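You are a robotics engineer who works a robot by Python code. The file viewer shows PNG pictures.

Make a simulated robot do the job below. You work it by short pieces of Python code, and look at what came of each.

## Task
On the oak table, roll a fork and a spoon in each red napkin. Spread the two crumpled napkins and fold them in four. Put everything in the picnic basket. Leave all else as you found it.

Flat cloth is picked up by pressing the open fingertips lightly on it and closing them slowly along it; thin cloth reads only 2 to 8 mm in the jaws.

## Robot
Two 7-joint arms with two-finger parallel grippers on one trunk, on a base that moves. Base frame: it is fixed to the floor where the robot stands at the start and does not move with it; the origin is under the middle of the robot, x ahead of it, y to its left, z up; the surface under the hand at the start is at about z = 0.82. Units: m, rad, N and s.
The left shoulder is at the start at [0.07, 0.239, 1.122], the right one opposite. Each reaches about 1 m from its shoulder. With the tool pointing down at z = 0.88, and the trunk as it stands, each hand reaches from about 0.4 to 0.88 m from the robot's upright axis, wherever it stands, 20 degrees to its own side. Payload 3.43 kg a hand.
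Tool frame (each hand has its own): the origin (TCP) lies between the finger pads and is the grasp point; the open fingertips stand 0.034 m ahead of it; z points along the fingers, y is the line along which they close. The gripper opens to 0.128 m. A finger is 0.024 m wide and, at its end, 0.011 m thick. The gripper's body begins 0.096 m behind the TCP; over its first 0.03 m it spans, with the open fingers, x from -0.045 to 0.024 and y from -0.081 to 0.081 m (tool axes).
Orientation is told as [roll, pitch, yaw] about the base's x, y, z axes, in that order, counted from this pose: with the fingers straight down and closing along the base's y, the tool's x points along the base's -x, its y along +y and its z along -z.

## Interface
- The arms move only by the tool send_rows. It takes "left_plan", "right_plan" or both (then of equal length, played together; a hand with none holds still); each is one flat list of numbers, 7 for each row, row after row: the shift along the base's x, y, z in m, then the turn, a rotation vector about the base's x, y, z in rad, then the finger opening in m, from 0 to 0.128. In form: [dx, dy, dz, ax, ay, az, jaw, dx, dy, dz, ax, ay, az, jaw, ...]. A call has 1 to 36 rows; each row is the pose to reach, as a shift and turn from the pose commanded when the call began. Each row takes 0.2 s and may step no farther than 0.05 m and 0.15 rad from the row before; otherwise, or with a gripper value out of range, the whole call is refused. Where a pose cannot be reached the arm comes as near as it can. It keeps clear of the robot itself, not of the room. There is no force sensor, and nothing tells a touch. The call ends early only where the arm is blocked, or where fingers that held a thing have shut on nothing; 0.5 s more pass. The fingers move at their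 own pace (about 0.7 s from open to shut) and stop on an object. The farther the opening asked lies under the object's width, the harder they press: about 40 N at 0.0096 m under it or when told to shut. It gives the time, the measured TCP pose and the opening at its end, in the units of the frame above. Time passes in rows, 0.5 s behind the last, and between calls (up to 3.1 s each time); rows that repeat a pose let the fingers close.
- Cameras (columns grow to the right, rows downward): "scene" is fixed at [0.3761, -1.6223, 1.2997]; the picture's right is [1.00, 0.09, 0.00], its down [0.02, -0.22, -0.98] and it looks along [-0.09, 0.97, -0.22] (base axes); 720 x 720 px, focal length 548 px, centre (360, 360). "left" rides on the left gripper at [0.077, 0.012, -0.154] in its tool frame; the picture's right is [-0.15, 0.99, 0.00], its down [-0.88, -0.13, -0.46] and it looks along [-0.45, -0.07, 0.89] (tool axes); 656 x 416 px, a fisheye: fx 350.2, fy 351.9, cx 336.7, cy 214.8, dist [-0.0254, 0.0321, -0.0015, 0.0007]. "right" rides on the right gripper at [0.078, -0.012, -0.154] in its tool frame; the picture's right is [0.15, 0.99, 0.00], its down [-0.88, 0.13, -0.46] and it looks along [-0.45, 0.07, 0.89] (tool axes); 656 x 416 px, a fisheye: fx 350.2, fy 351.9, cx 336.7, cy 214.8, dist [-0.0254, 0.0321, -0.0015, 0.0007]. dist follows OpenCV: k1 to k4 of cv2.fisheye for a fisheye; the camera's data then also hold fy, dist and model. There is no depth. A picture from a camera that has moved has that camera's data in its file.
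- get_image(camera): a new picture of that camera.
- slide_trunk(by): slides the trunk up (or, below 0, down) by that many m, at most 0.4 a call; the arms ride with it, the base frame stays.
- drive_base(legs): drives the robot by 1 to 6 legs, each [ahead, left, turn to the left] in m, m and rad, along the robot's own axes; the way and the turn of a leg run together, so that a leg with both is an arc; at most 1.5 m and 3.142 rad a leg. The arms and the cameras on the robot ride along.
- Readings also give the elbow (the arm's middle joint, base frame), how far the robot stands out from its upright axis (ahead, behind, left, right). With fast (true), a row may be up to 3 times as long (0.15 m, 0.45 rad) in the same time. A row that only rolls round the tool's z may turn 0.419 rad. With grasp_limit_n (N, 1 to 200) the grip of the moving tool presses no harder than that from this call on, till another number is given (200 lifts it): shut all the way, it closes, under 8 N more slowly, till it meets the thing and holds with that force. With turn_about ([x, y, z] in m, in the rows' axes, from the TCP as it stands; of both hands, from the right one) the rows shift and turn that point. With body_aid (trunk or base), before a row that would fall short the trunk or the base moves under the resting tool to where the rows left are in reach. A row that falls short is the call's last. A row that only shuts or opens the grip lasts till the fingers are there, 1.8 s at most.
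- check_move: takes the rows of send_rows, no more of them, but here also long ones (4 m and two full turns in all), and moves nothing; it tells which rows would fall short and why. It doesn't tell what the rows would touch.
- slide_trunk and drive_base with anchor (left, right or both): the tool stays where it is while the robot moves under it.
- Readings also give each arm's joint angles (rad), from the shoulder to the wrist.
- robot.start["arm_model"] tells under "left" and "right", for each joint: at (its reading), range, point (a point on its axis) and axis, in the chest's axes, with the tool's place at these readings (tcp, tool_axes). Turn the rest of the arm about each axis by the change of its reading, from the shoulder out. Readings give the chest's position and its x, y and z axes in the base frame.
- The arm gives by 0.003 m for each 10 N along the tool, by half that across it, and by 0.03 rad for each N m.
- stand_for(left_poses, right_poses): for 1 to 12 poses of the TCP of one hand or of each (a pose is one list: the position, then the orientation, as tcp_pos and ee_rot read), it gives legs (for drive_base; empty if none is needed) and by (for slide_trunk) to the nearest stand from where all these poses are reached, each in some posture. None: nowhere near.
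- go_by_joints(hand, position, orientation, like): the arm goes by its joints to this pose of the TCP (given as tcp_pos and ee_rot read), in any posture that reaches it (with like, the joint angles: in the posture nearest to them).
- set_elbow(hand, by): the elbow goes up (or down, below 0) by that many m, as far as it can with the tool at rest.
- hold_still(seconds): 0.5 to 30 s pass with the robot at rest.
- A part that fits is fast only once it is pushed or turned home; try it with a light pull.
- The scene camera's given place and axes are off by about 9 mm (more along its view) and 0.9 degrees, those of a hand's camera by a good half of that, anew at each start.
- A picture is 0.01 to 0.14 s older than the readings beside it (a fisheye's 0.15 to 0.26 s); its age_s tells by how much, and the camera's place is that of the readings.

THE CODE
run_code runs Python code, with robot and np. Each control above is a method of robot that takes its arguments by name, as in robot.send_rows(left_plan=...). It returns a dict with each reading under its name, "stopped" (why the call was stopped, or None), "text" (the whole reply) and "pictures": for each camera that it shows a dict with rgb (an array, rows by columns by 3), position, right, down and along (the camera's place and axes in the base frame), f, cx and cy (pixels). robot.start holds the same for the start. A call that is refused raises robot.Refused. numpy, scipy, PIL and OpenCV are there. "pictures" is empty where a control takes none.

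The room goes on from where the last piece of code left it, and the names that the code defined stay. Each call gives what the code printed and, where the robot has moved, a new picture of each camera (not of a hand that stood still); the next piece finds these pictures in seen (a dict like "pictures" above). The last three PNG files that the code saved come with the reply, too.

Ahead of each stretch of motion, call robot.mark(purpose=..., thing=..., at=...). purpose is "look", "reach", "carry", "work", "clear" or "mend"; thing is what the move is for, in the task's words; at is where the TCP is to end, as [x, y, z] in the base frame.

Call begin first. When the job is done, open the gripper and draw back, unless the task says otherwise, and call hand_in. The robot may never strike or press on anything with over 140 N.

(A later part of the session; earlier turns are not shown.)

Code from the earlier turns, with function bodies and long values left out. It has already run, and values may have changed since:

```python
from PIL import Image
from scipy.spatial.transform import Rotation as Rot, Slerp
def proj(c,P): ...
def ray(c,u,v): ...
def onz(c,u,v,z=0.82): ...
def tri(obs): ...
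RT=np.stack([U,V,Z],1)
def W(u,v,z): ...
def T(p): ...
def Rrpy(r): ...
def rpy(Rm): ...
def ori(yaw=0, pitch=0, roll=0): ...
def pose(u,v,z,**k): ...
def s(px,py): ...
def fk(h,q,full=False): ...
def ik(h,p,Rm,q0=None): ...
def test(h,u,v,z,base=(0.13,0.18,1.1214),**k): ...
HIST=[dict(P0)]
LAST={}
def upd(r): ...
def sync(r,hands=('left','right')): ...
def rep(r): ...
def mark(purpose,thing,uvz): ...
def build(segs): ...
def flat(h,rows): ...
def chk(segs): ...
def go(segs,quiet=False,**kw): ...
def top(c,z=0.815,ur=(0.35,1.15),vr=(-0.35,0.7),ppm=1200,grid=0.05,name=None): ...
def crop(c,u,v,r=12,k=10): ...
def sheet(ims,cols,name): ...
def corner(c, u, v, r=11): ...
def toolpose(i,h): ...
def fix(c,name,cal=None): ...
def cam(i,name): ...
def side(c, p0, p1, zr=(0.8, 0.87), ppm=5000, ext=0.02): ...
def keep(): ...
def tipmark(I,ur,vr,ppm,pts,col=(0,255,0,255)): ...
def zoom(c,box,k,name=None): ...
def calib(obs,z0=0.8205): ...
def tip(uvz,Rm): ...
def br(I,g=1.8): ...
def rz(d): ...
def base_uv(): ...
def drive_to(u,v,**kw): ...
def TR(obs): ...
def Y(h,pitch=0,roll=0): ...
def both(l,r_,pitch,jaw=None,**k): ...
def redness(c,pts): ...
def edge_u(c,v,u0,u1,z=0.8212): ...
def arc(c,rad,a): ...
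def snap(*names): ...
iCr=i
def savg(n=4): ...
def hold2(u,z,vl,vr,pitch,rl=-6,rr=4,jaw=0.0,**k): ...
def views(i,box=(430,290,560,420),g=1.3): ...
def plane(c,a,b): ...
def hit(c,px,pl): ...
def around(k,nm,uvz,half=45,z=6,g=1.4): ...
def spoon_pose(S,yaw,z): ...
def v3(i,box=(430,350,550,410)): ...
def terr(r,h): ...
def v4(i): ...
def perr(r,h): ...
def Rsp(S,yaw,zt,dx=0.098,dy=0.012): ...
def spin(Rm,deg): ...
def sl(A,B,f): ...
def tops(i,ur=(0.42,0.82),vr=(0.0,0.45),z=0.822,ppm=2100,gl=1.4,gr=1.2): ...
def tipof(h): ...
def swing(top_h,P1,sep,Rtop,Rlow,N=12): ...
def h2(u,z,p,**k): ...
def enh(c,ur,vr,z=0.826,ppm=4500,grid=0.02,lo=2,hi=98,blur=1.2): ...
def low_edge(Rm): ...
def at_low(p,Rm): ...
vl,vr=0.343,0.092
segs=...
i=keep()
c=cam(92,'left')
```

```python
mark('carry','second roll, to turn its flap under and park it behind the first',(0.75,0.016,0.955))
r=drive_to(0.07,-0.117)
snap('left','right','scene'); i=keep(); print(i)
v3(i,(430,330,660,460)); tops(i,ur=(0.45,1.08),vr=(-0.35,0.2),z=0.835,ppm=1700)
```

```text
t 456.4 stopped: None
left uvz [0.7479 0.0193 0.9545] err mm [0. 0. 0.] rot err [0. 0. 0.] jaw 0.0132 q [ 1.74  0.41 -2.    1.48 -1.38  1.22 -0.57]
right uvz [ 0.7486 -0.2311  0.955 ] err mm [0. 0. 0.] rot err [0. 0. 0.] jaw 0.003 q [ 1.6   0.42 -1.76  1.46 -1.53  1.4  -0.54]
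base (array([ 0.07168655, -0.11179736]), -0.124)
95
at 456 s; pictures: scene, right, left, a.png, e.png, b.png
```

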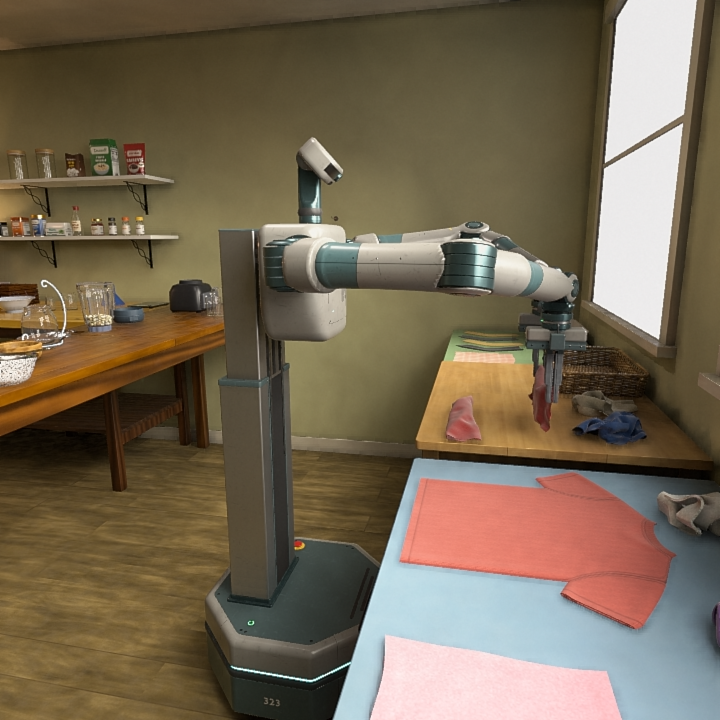

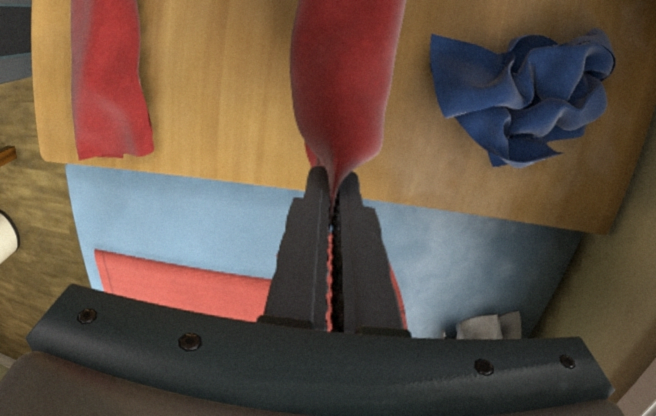

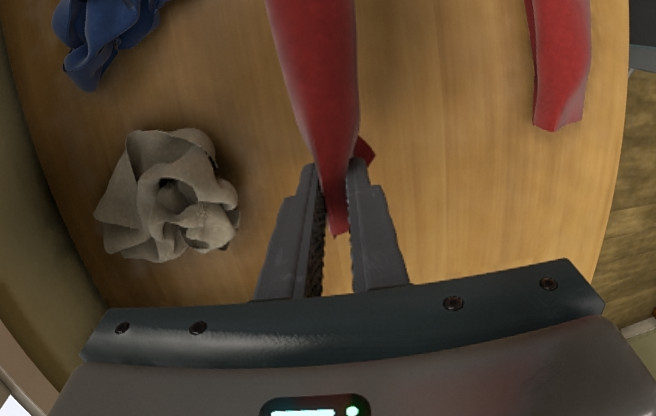

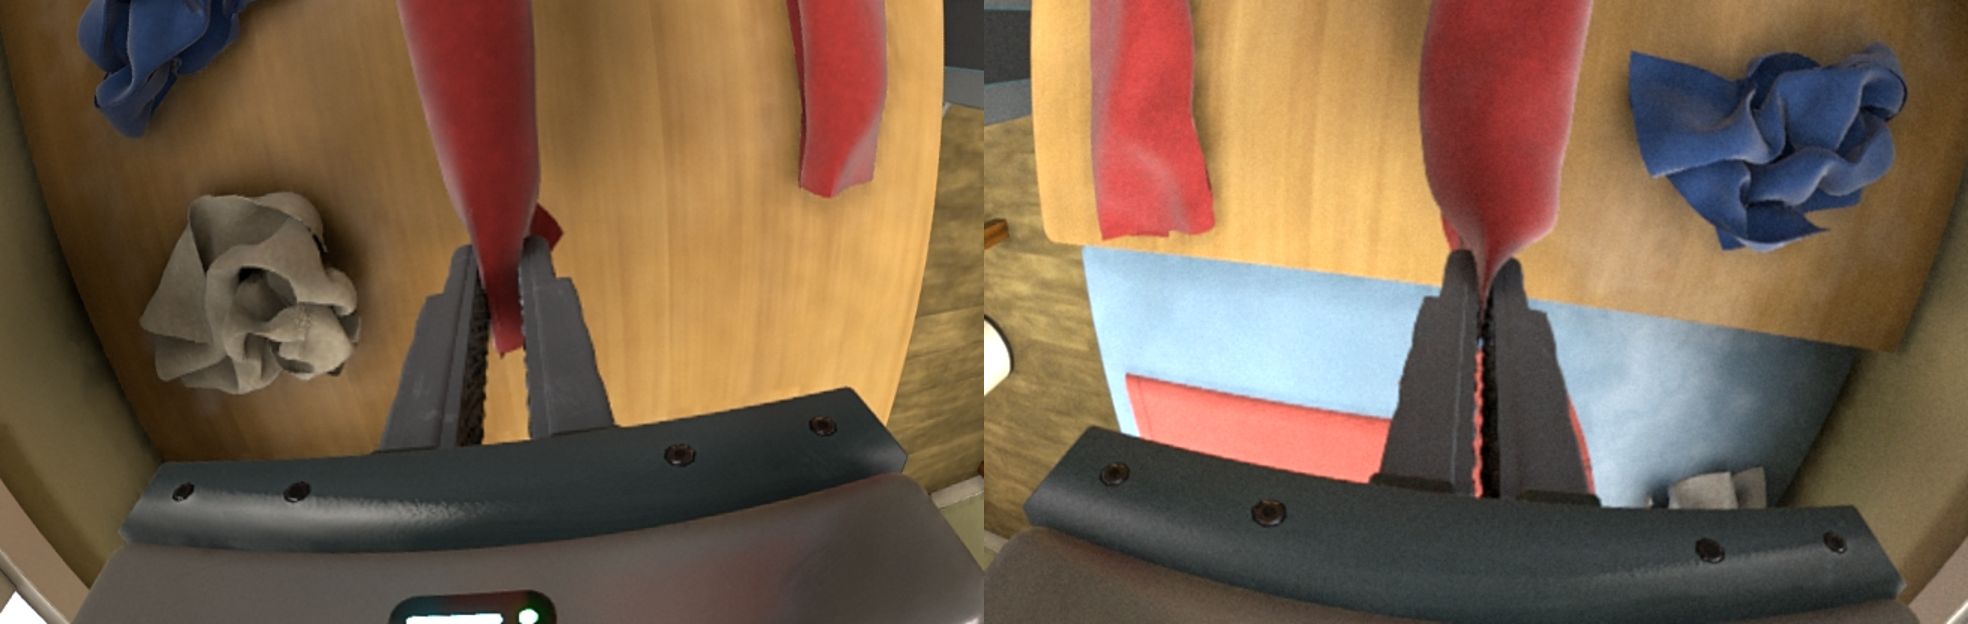

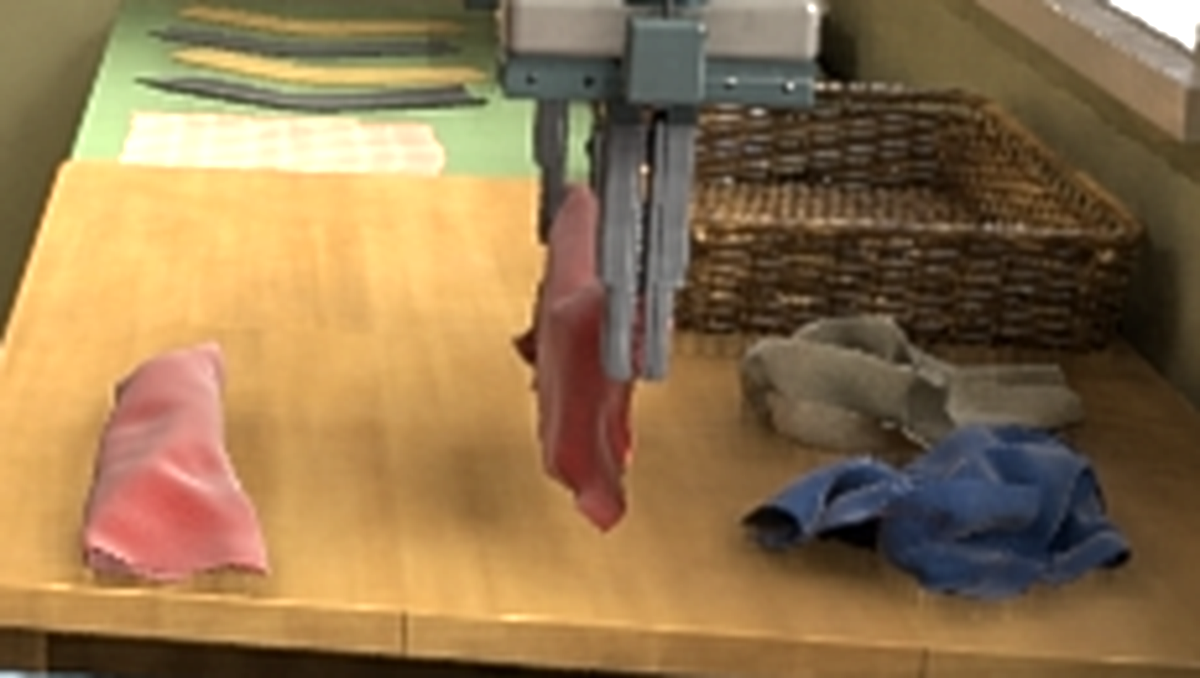

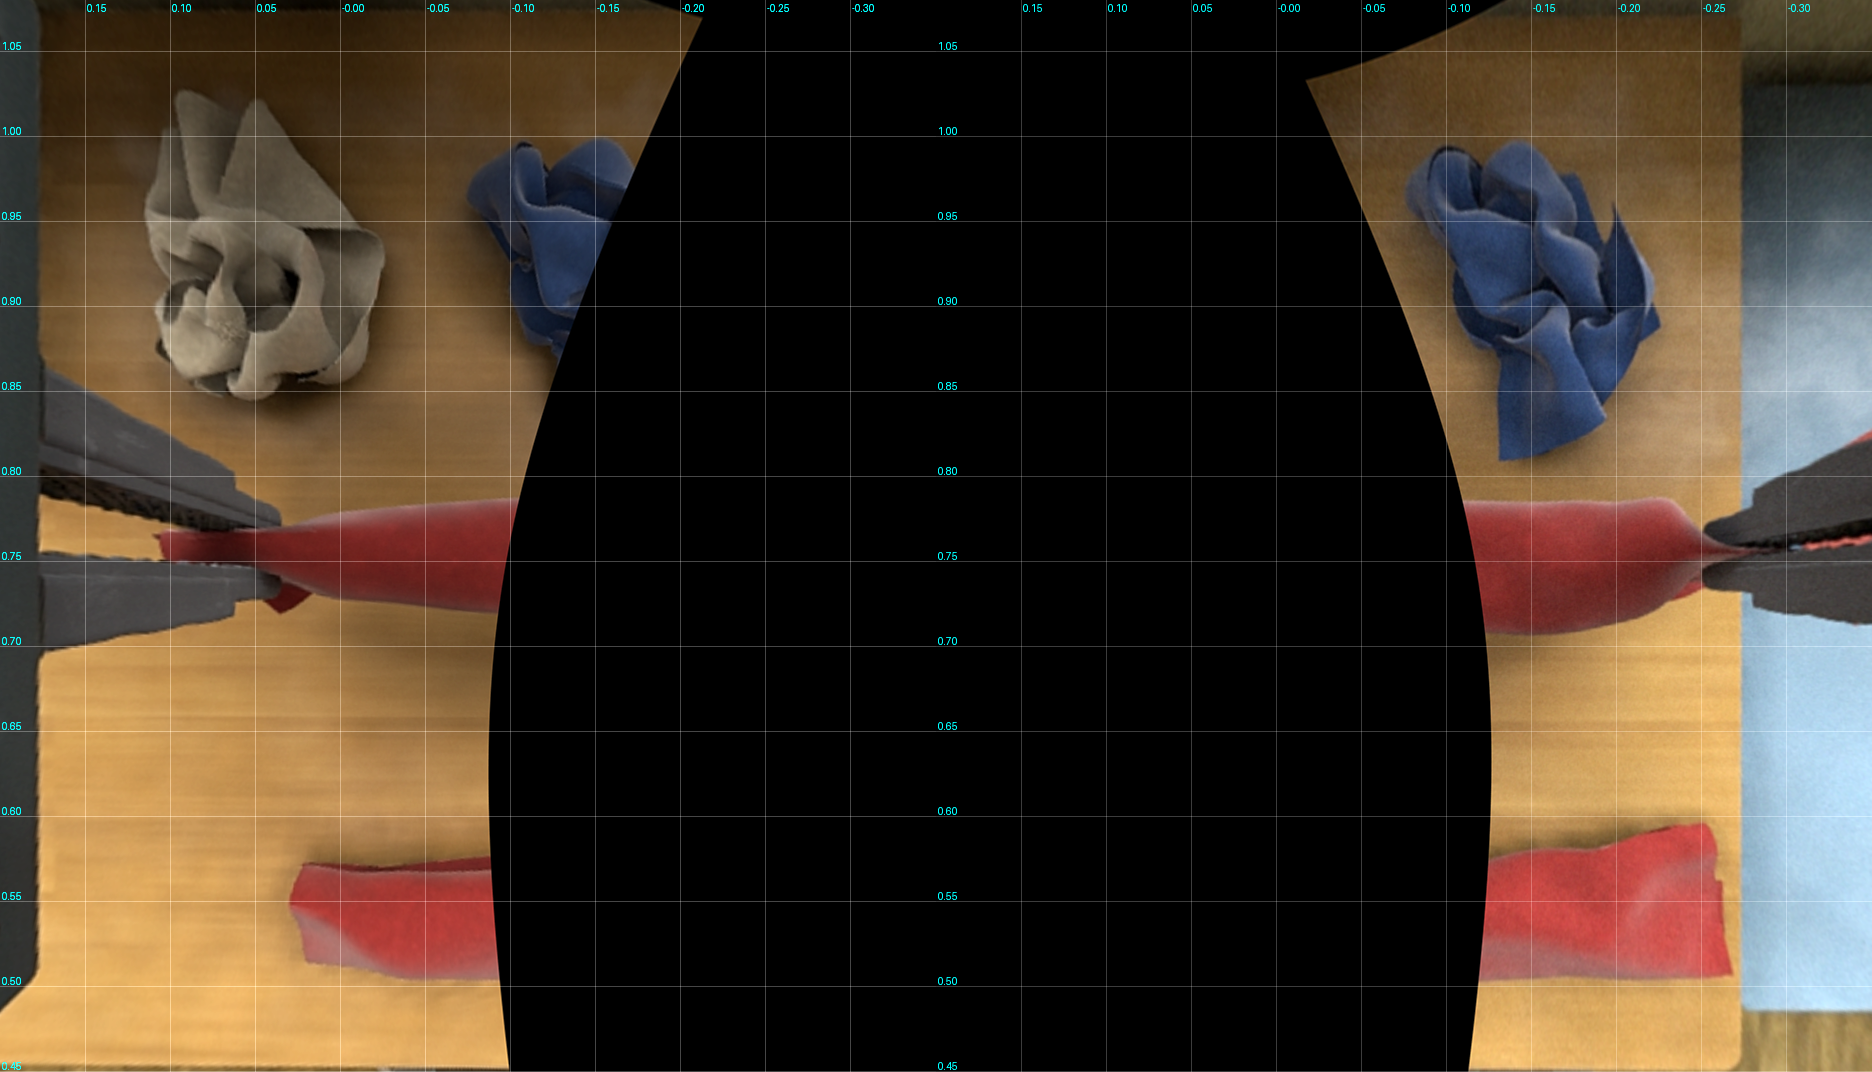

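```python
vl,vr=tipof('left')[1],tipof('right')[1]; print(vl,vr)
mark('work','roll the second napkin onto its flap',(0.70,vl,0.86))
path=[(0.770,0.905,2,2),(0.762,0.886,5,2),(0.738,0.866,10,2),(0.705,0.848,16,2),(0.672,0.838,21,2),(0.650,0.834,24,2),(0.664,0.834,33,2),(0.681,0.836,43,2)]
segs=[both((u,vl,z+0.001),(u,vr,z+0.002),p,0.0,n=n) for u,z,p,n in path]
c=chk(segs)
if 'every row' in c['text']:
    r=go(segs)
snap('left','right','scene'); i=keep(); print(i)
v3(i,(430,350,600,460))
```

```text
0.01911926012285316 -0.23128385206991073
16 rows: every row is in reach
t 460.3 stopped: None
left uvz [0.7063 0.0182 0.8614] err mm [ 2.1 -0.9 -0.5] rot err [ 0.002  0.002 -0.   ] jaw 0.0125 q [ 1.37  0.05 -1.98  0.47 -0.99  1.9  -1.16]
right uvz [ 0.7072 -0.2316  0.8625] err mm [ 3.  -0.3 -0.4] rot err [-0.002  0.001  0.002] jaw 0.003 q [ 1.33  0.03 -1.77  0.43 -1.19  1.95 -1.14]
96
at 460 s; pictures: scene, right, left, a.png, e.png
```

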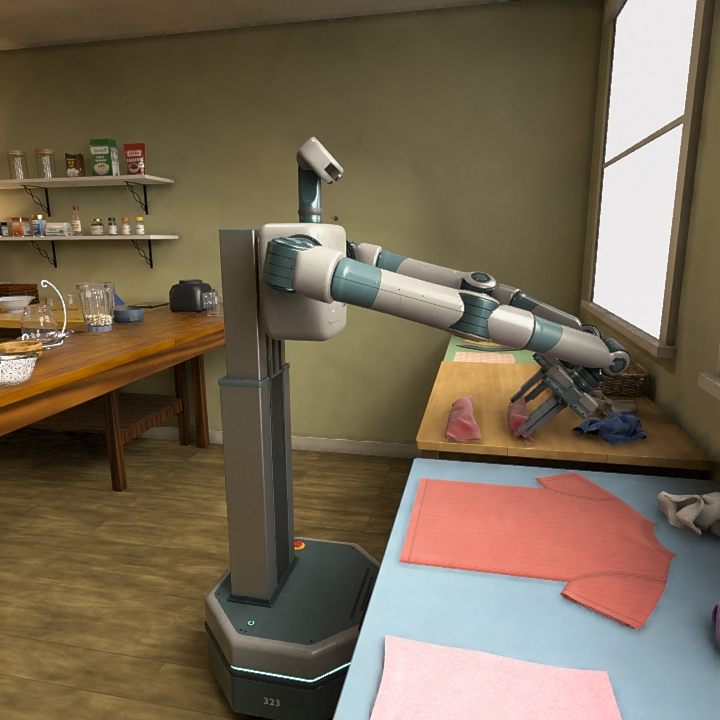

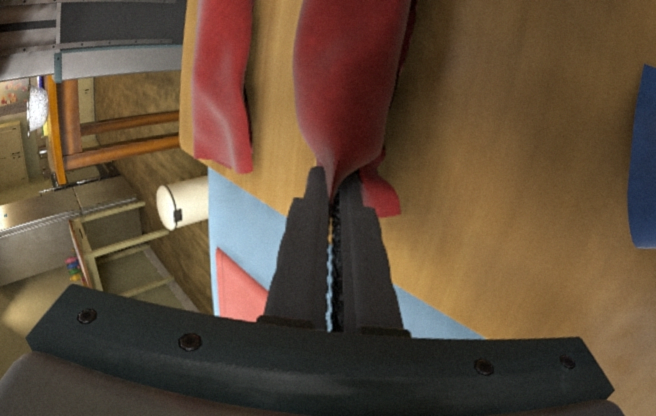

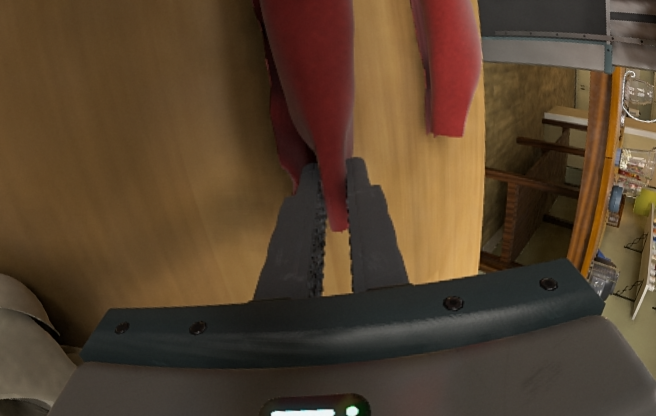

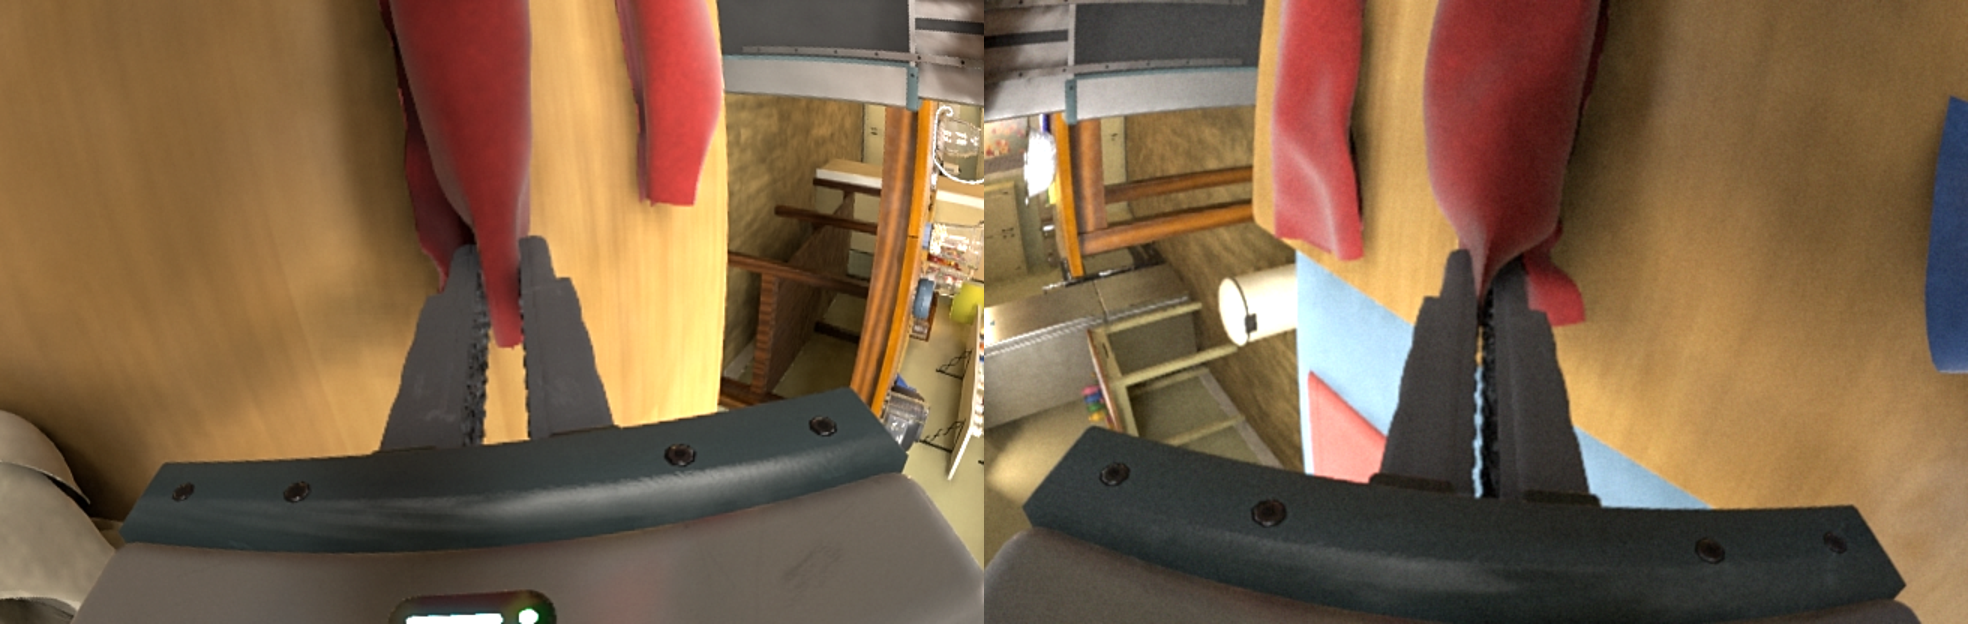

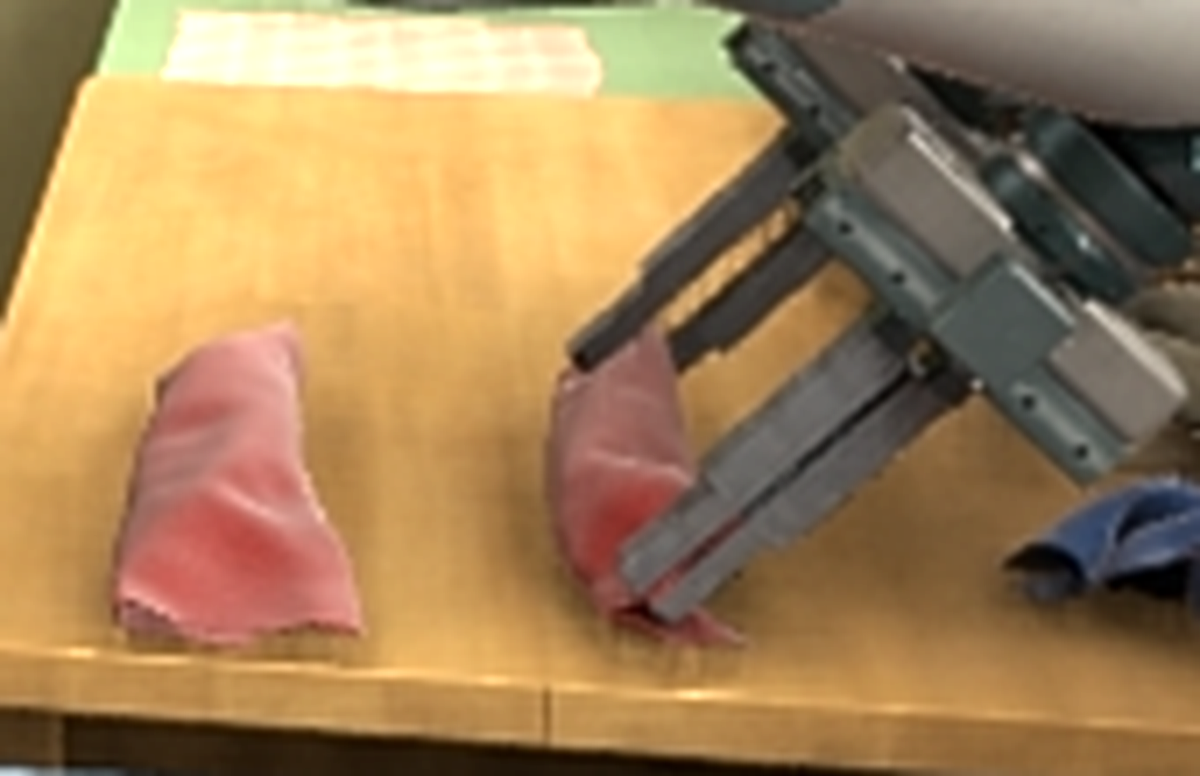

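```python
mark('clear','second roll',(0.72,0.06,0.95))
def two(l,r_,pl,pr,jl,jr,**k):
    a,b=Y('left',pl),Y('right',pr)
    return dict(left=(tip(l,a),a,jl),right=(tip(r_,b),b,jr),**k)
segs=[two((0.682,vl,0.840),(0.682,vr,0.839),42,42,0.030,0.022,n=4),
      two((0.692,vl+0.018,0.850),(0.692,vr-0.018,0.849),39,39,0.032,0.026,n=2),
      two((0.704,vl+0.038,0.868),(0.704,vr-0.036,0.868),32,32,0.034,0.03,n=2),
      two((0.72,vl+0.045,0.92),(0.72,vr-0.03,0.92),10,10,0.04,0.04,n=3)]
c=chk(segs)
if 'every row' in c['text']:
    r=go(segs)
snap('left','right','scene'); i=keep(); print(i)
v3(i,(430,350,660,460)); tops(i,ur=(0.45,1.08),vr=(-0.35,0.2),z=0.835,ppm=1700)
```

```text
11 rows: every row is in reach
t 463.8 stopped: None
left uvz [0.7255 0.0633 0.954 ] err mm [-0.4 -0.8  0.5] rot err [ 0.002 -0.001 -0.001] jaw 0.0396 q [ 1.72  0.46 -2.    1.42 -1.24  1.35 -0.72]
right uvz [ 0.7251 -0.2617  0.9537] err mm [-0.8 -0.4  0.2] rot err [ 0.002 -0.002 -0.002] jaw 0.0396 q [ 1.59  0.46 -1.76  1.4  -1.39  1.49 -0.64]
97
at 464 s; pictures: scene, right, left, a.png, e.png, b.png
```

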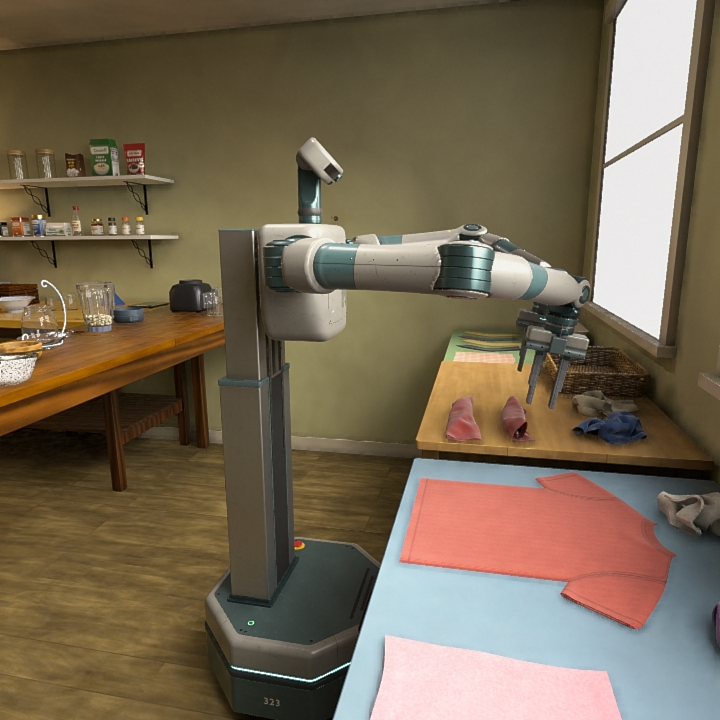

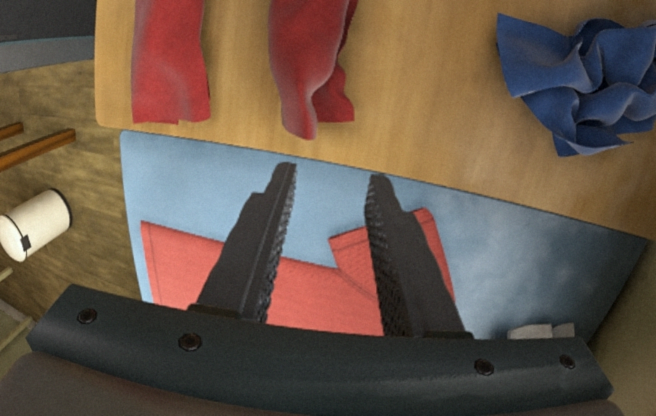

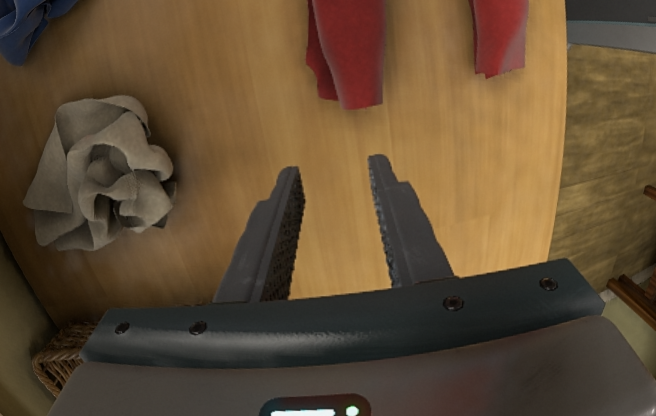

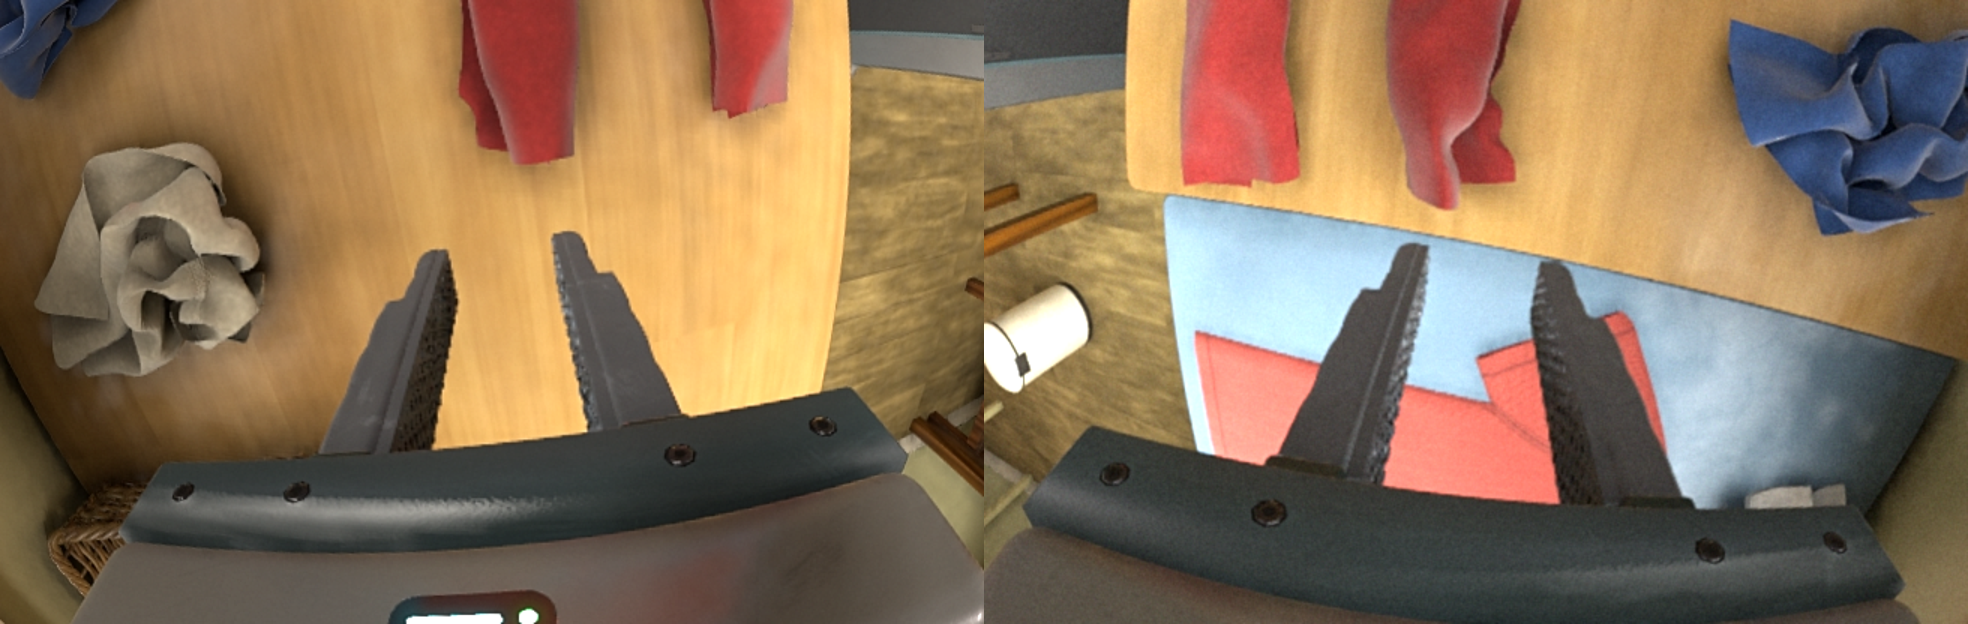

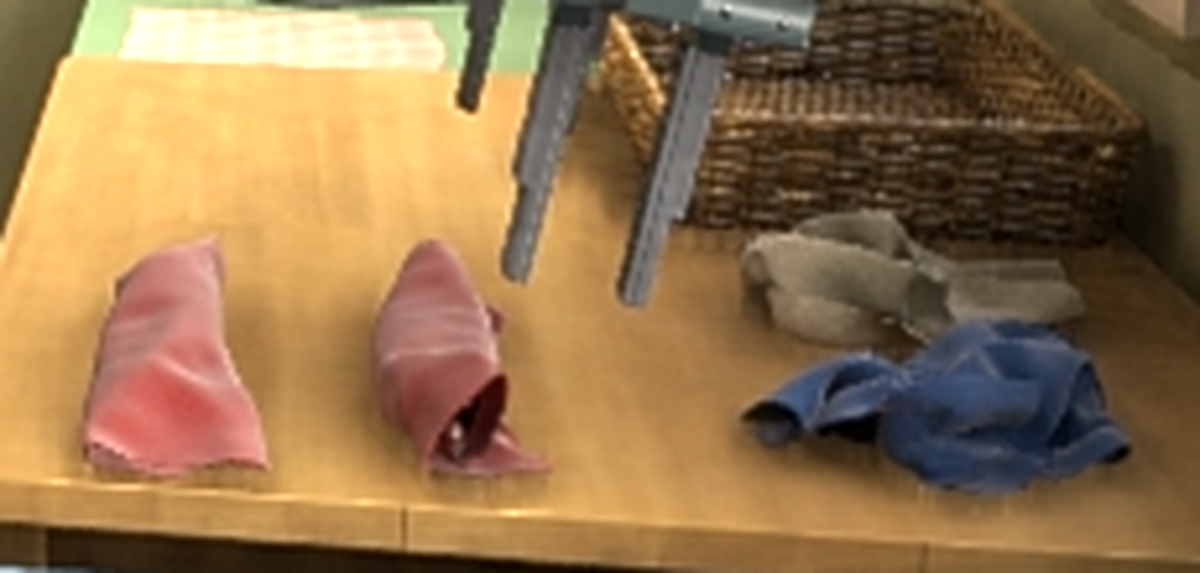

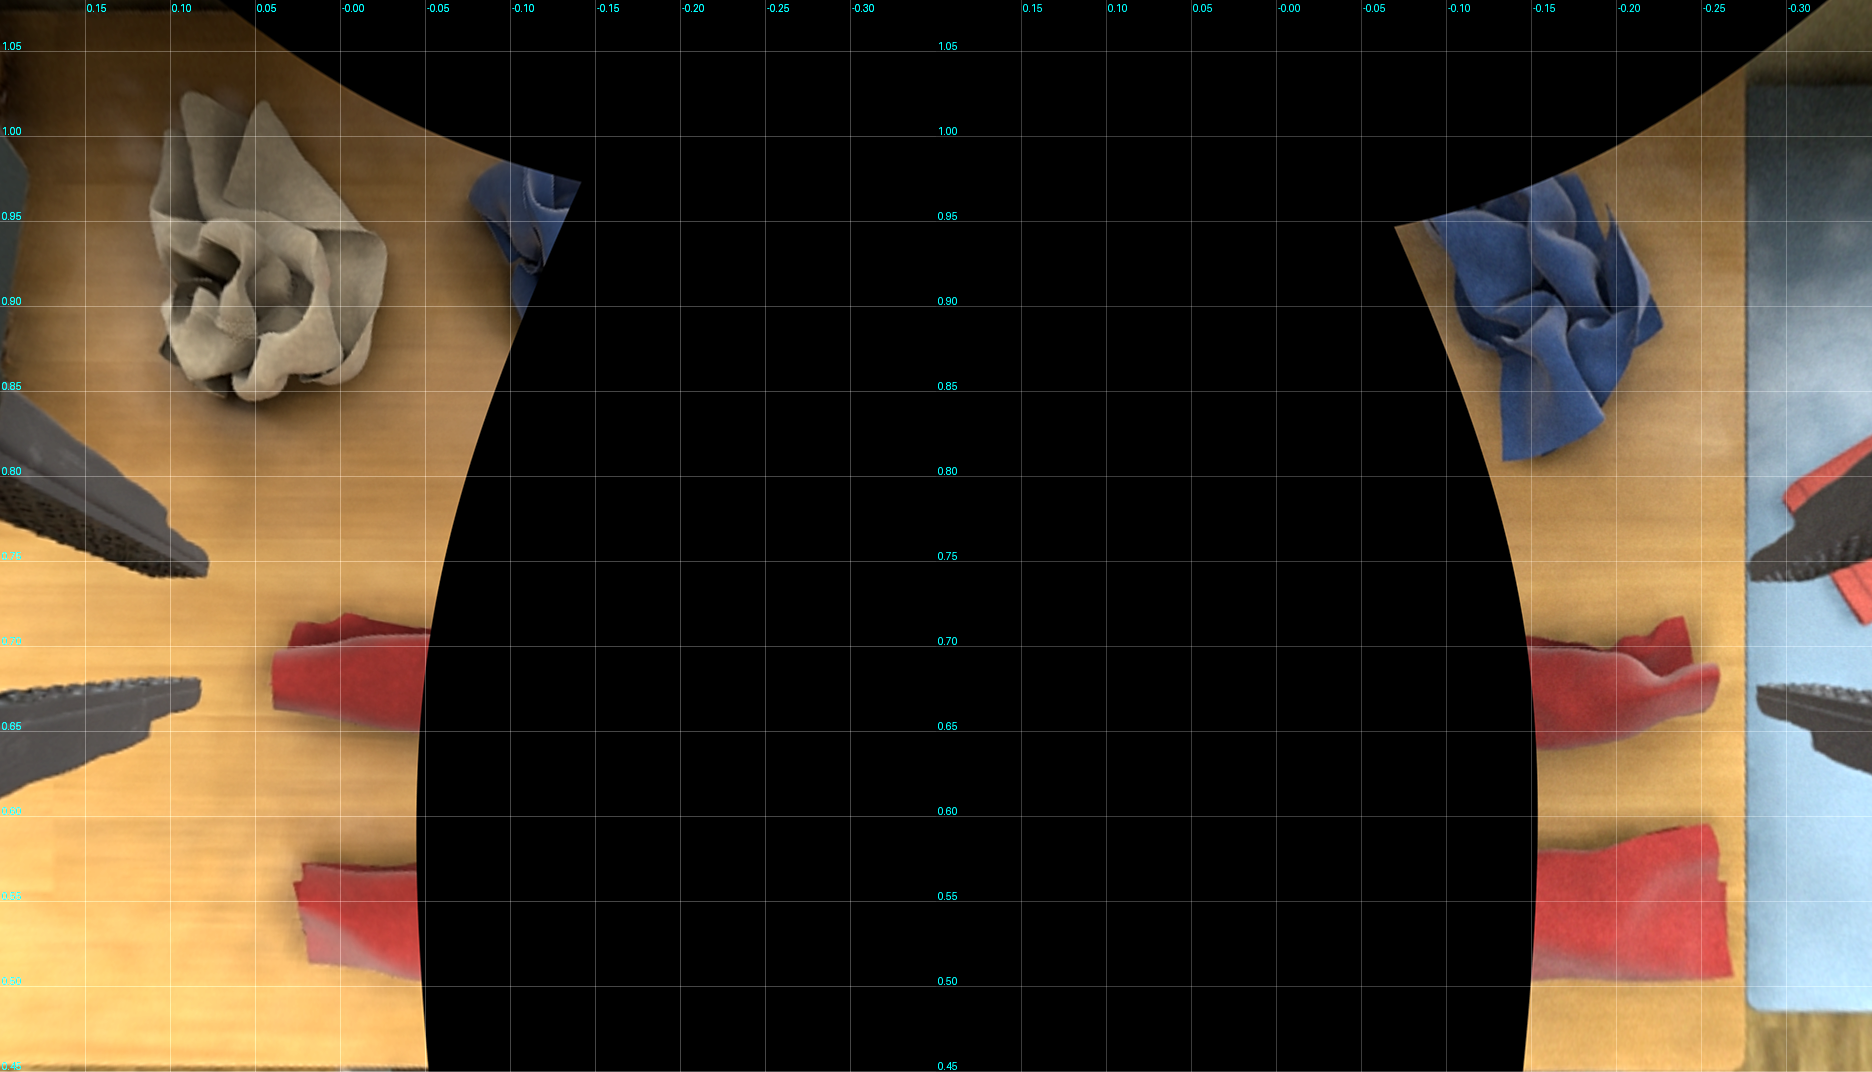

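```python
sheet([br(zoom(cam(95,'right'),(420,15,630,180),4.5),2.0),br(zoom(cam(97,'right'),(446,0,656,165),4.5),2.0)],2,'/tmp/a.png')
br(zoom(cam(97,'scene'),(560,385,660,455),12),1.8).save('/tmp/e.png')
```

```text
at 464 s; pictures: a.png, e.png
```

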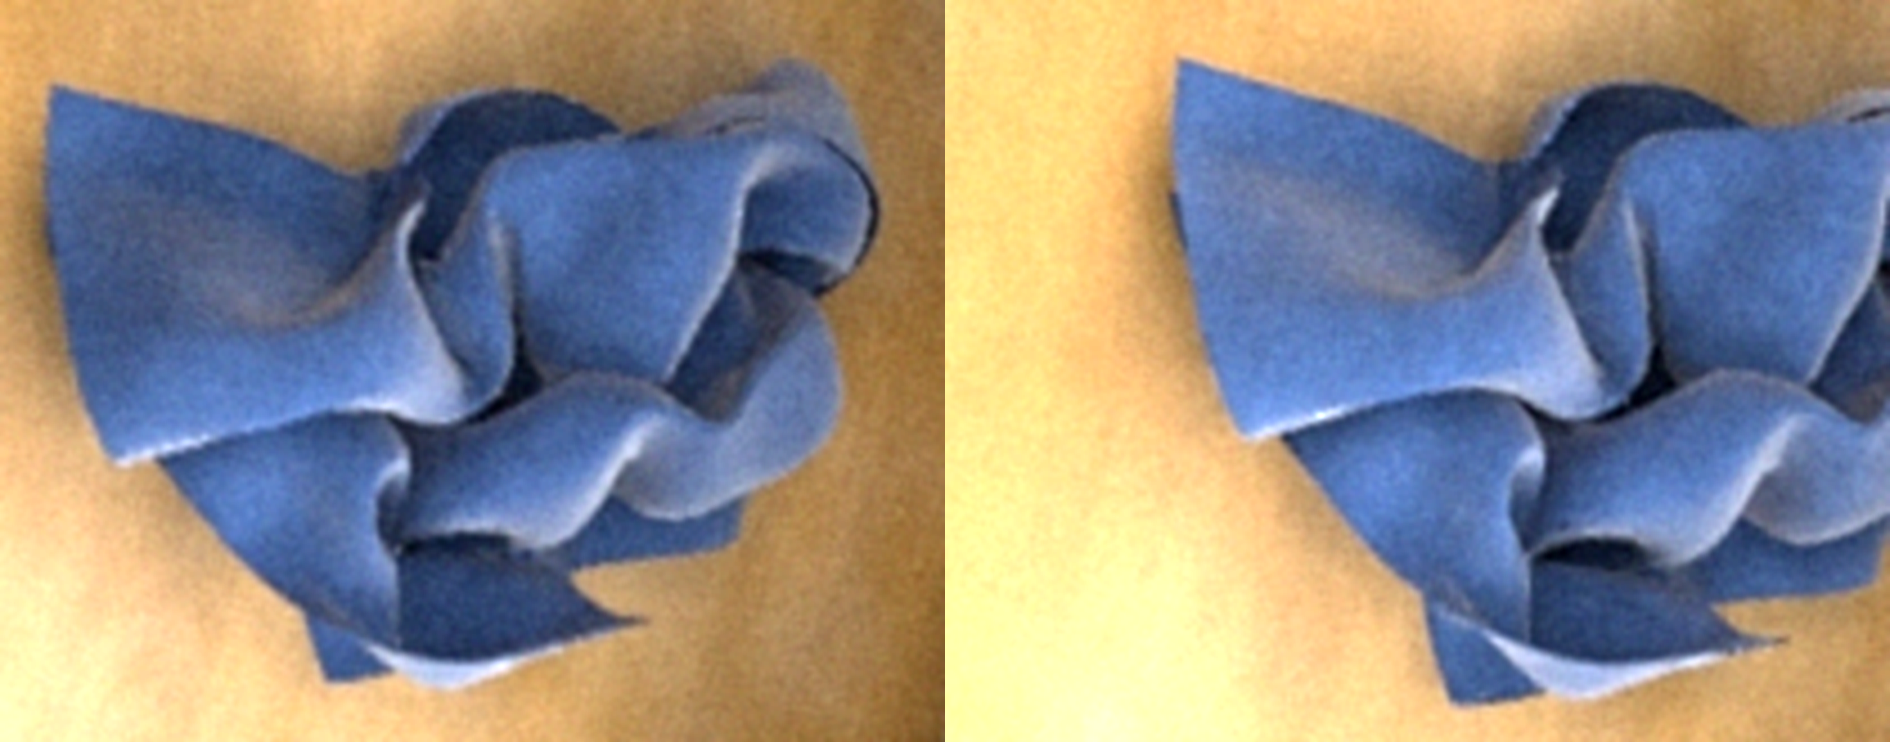

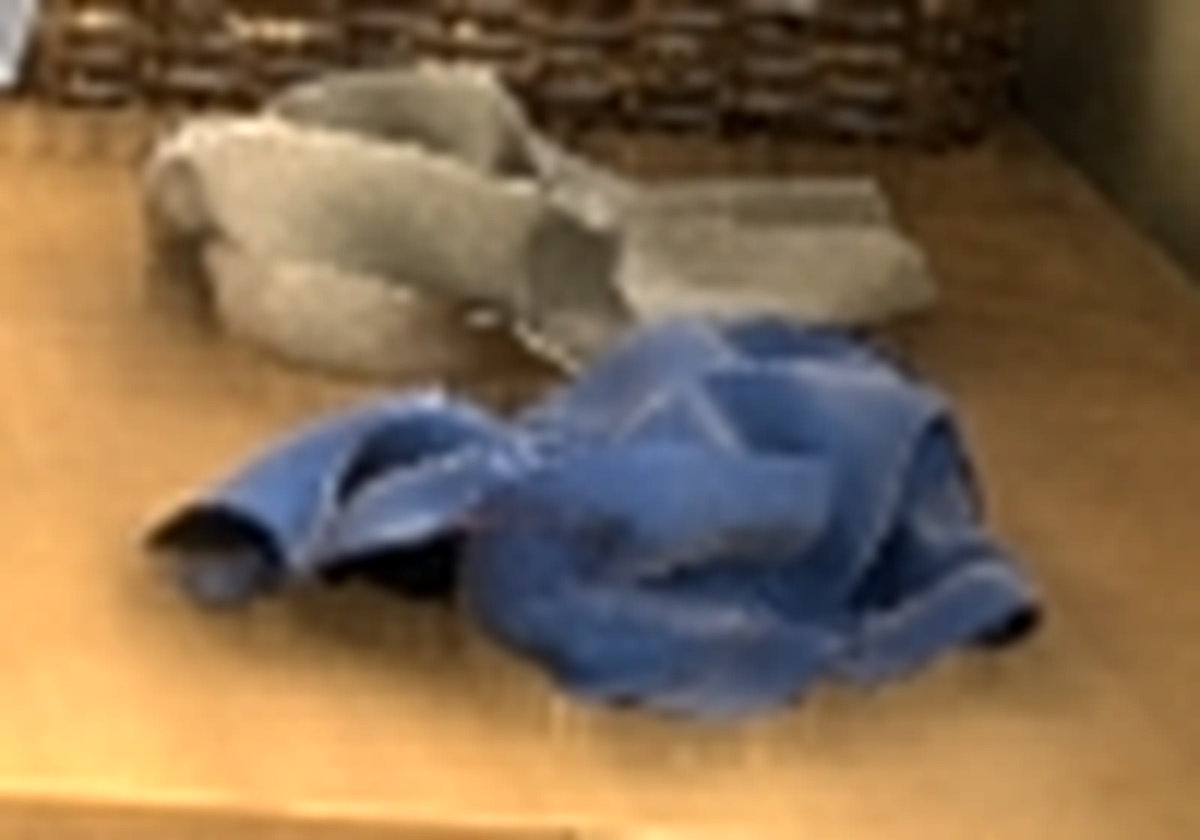

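```python
def a95(x,y): return (cam(95,'right'),420+x/4.5,15+y/4.5)
def a97(x,y): return (cam(97,'right'),446+(x-945)/4.5,y/4.5)
def s97(x,y): return (cam(97,'scene'),560+x/12,385+y/12)
for n,o in dict(A=[a95(51,84),a97(1179,58)],As=[a95(51,84),a97(1179,58),s97(140,540)],fold=[a95(120,464),a97(1247,440)],B=[a95(647,621),a97(1787,639)],Bs=[a95(647,621),a97(1787,639),s97(830,460)],
                C=[a95(328,683),a97(1453,705)],D=[a95(735,545),a97(1873,583)],Bmid=[a95(450,687),a97(1590,697)],Bbase=[a95(572,575),a97(1712,607)],Aend=[a95(372,175),a97(1497,163)]).items():
    print(n,TR(o))
for k in (6,):
    print({n:np.round(T(HIST[k][n]['position']),3) for n in HIST[k]})
print(iCr, {n:np.round(T(HIST[iCr][n]['position']),3) for n in HIST[iCr]})
sheet([br(Image.fromarray(cam(6,'right')['rgb']),1.5).resize((984,624)),br(Image.fromarray(cam(iCr,'right')['rgb']),1.5).resize((984,624))],2,'/tmp/a.png')
```

```text
A (array([ 0.8144, -0.1293,  0.8162]), [[-0.1, -0.0], [0.1, 0.0]])
As (array([ 0.8151, -0.1298,  0.8189]), [[1.6, 0.6], [1.8, 0.4], [-1.1, 0.2]])
fold (array([ 0.8336, -0.1934,  0.84  ]), [[-0.3, -0.1], [0.3, 0.1]])
B (array([ 0.935 , -0.1933,  0.8662]), [[-0.2, -0.1], [0.2, 0.1]])
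Bs (array([ 0.9353, -0.1933,  0.8666]), [[0.3, 0.1], [0.8, 0.3], [-0.4, 0.2]])
C (array([ 0.8963, -0.2297,  0.8221]), [[-0.0, -0.0], [0.0, 0.0]])
D (array([ 0.9773, -0.1768,  0.8365]), [[-0.3, -0.1], [0.3, 0.1]])
Bmid (array([ 0.8985, -0.215 ,  0.8634]), [[0.5, 0.2], [-0.6, -0.2]])
Bbase (array([ 0.9417, -0.1938,  0.8313]), [[0.6, 0.2], [-0.6, -0.3]])
Aend (array([ 0.8746, -0.1303,  0.8272]), [[-0.9, -0.2], [0.9, 0.2]])
{'scene': array([ 0.579, -1.561,  1.3  ]), 'right': array([ 0.846, -0.044,  1.068]), 'left': array([0.538, 0.399, 1.011])}
29 {'scene': array([ 0.579, -1.561,  1.3  ]), 'right': array([ 0.731, -0.142,  1.073]), 'left': array([ 0.734, -0.067,  1.073])}
at 464 s; pictures: a.png
```

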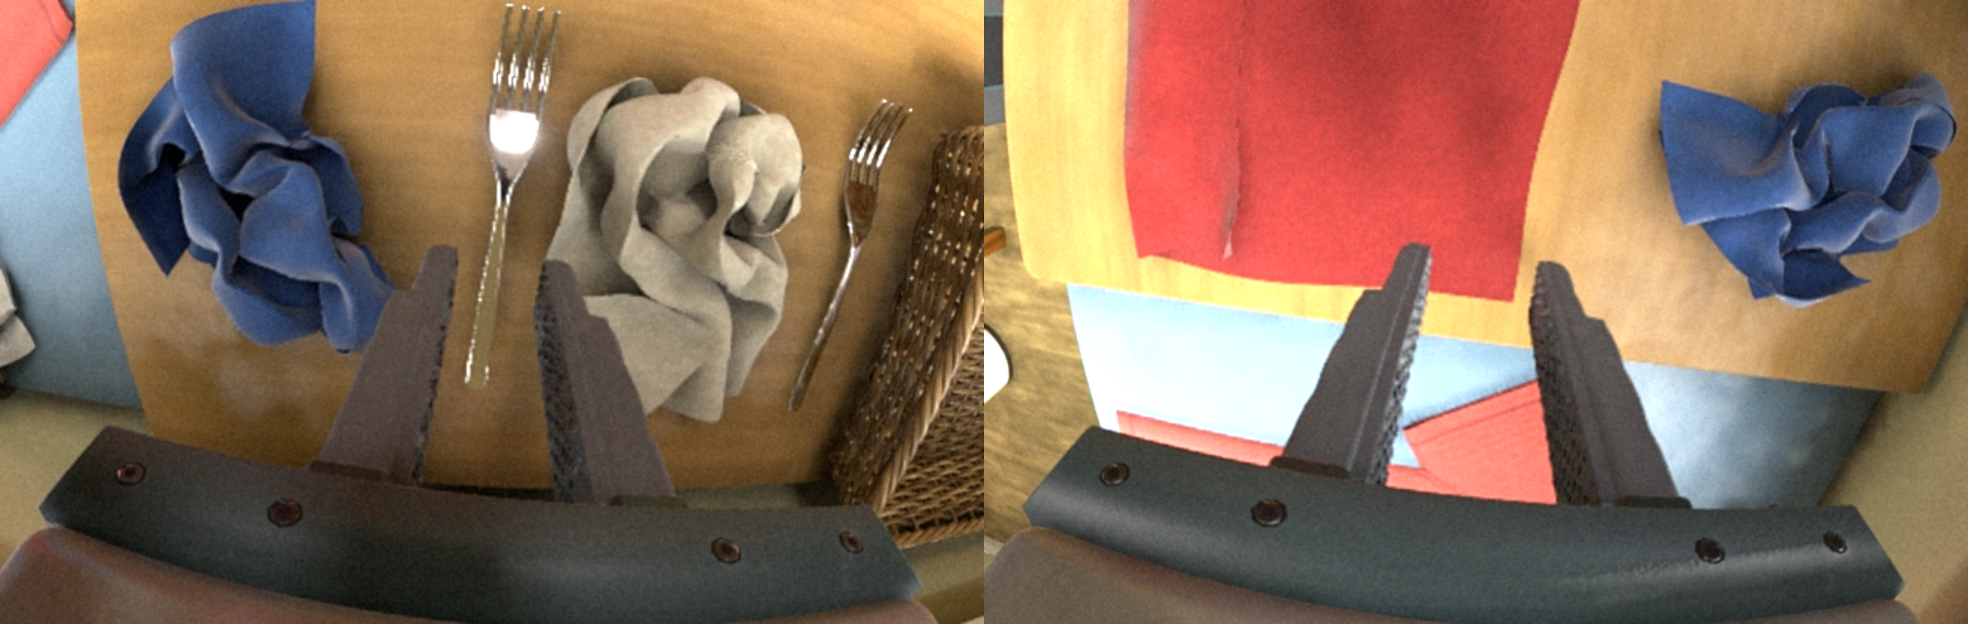

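```python
for x,y in [(1171,192),(1183,245)]:
    c_,px,py=a97(x,y); print(np.round(T(onz(c_,px,py,0.824)),3))
def rax(axis_uvz,deg): 
    a=RT@np.array(axis_uvz,float); return Rot.from_rotvec(a/np.linalg.norm(a)*np.radians(deg)).as_matrix()
nB=np.array([-np.sin(np.radians(31)),np.cos(np.radians(31)),0])
RB=rax(nB,-18)@ori(yaw=31)
print(np.round(T(RB[:,2]),2),np.round(T(RB[:,1]),2),np.round(T(RB[:,0]),2))
RA2=Y('left',0,-40)
segs=[dict(left=((0.827,-0.137,0.90),Y('left'),0.042),right=((0.80,-0.40,1.0),ori(yaw=-10),0.022)),
      dict(left=((0.827,-0.137,0.852),None,0.042)),
      dict(left=(tip((0.83,-0.10,0.835),RA2),RA2,0.0)),
      dict(right=(tip((0.915,-0.215,0.90),RB),RB,0.022)),
      dict(right=(tip((0.925,-0.20,0.845),RB),RB,0.022))]
c=chk(segs)
```

```text
[ 0.815 -0.155  0.824]
[ 0.819 -0.163  0.824]
[ 0.26  0.16 -0.95] [-0.52  0.86 -0.  ] [-0.82 -0.49 -0.31]
26 rows: right hand would fall short: row 25, 26 (row 25: joint 7 at its end (1 is at the shoulder); short by 0.02 m and 0.0 rad; another posture of the arm reaches the last pose; with body_aid the robot looks for a place from which the rows are in reach)
at 464 s; pictures: scene
```

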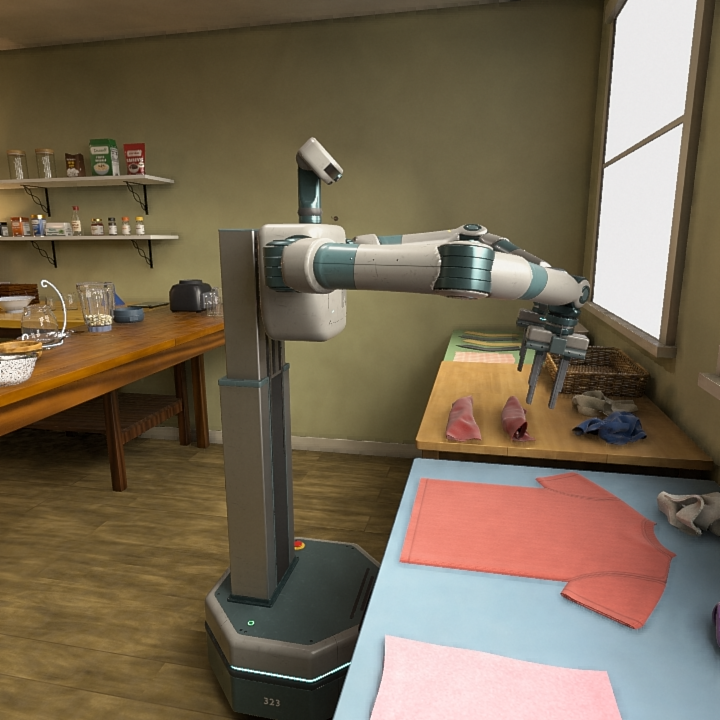

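```python
mark('reach','corner of the crumpled blue napkin',(0.827,-0.139,0.852))
RB=rax((-np.sin(0.26),np.cos(0.26),0),-18)@ori(yaw=15)
segs=[dict(left=((0.80,-0.05,0.945),Y('left'),0.042),right=((0.79,-0.34,0.97),ori(yaw=-40,pitch=-6),0.03)),
      dict(left=((0.827,-0.139,0.905),Y('left'),0.042),right=((0.87,-0.36,0.97),RB,0.024))]
c=chk(segs)
if 'every row' in c['text']:
    r=go(segs)
snap('left','right','scene'); i=keep(); print(i)
v3(i,(520,340,680,460)); tops(i,ur=(0.72,1.05),vr=(-0.3,0.05),z=0.823,ppm=2500)
```

```text
14 rows: every row is in reach
t 467.9 stopped: None
left uvz [ 0.8272 -0.1395  0.905 ] err mm [ 0.2 -0.5  0. ] rot err [ 0.     0.002 -0.001] jaw 0.0426 q [ 1.55 -0.07 -1.94  0.74 -1.31  1.31 -0.8 ]
right uvz [ 0.8694 -0.3614  0.9697] err mm [-0.6 -1.4 -0.3] rot err [0.006 0.005 0.001] jaw 0.0254 q [ 1.58  0.59 -1.73  1.27 -1.65  1.14 -2.69]
98
at 468 s; pictures: scene, right, left, a.png, e.png, b.png
```

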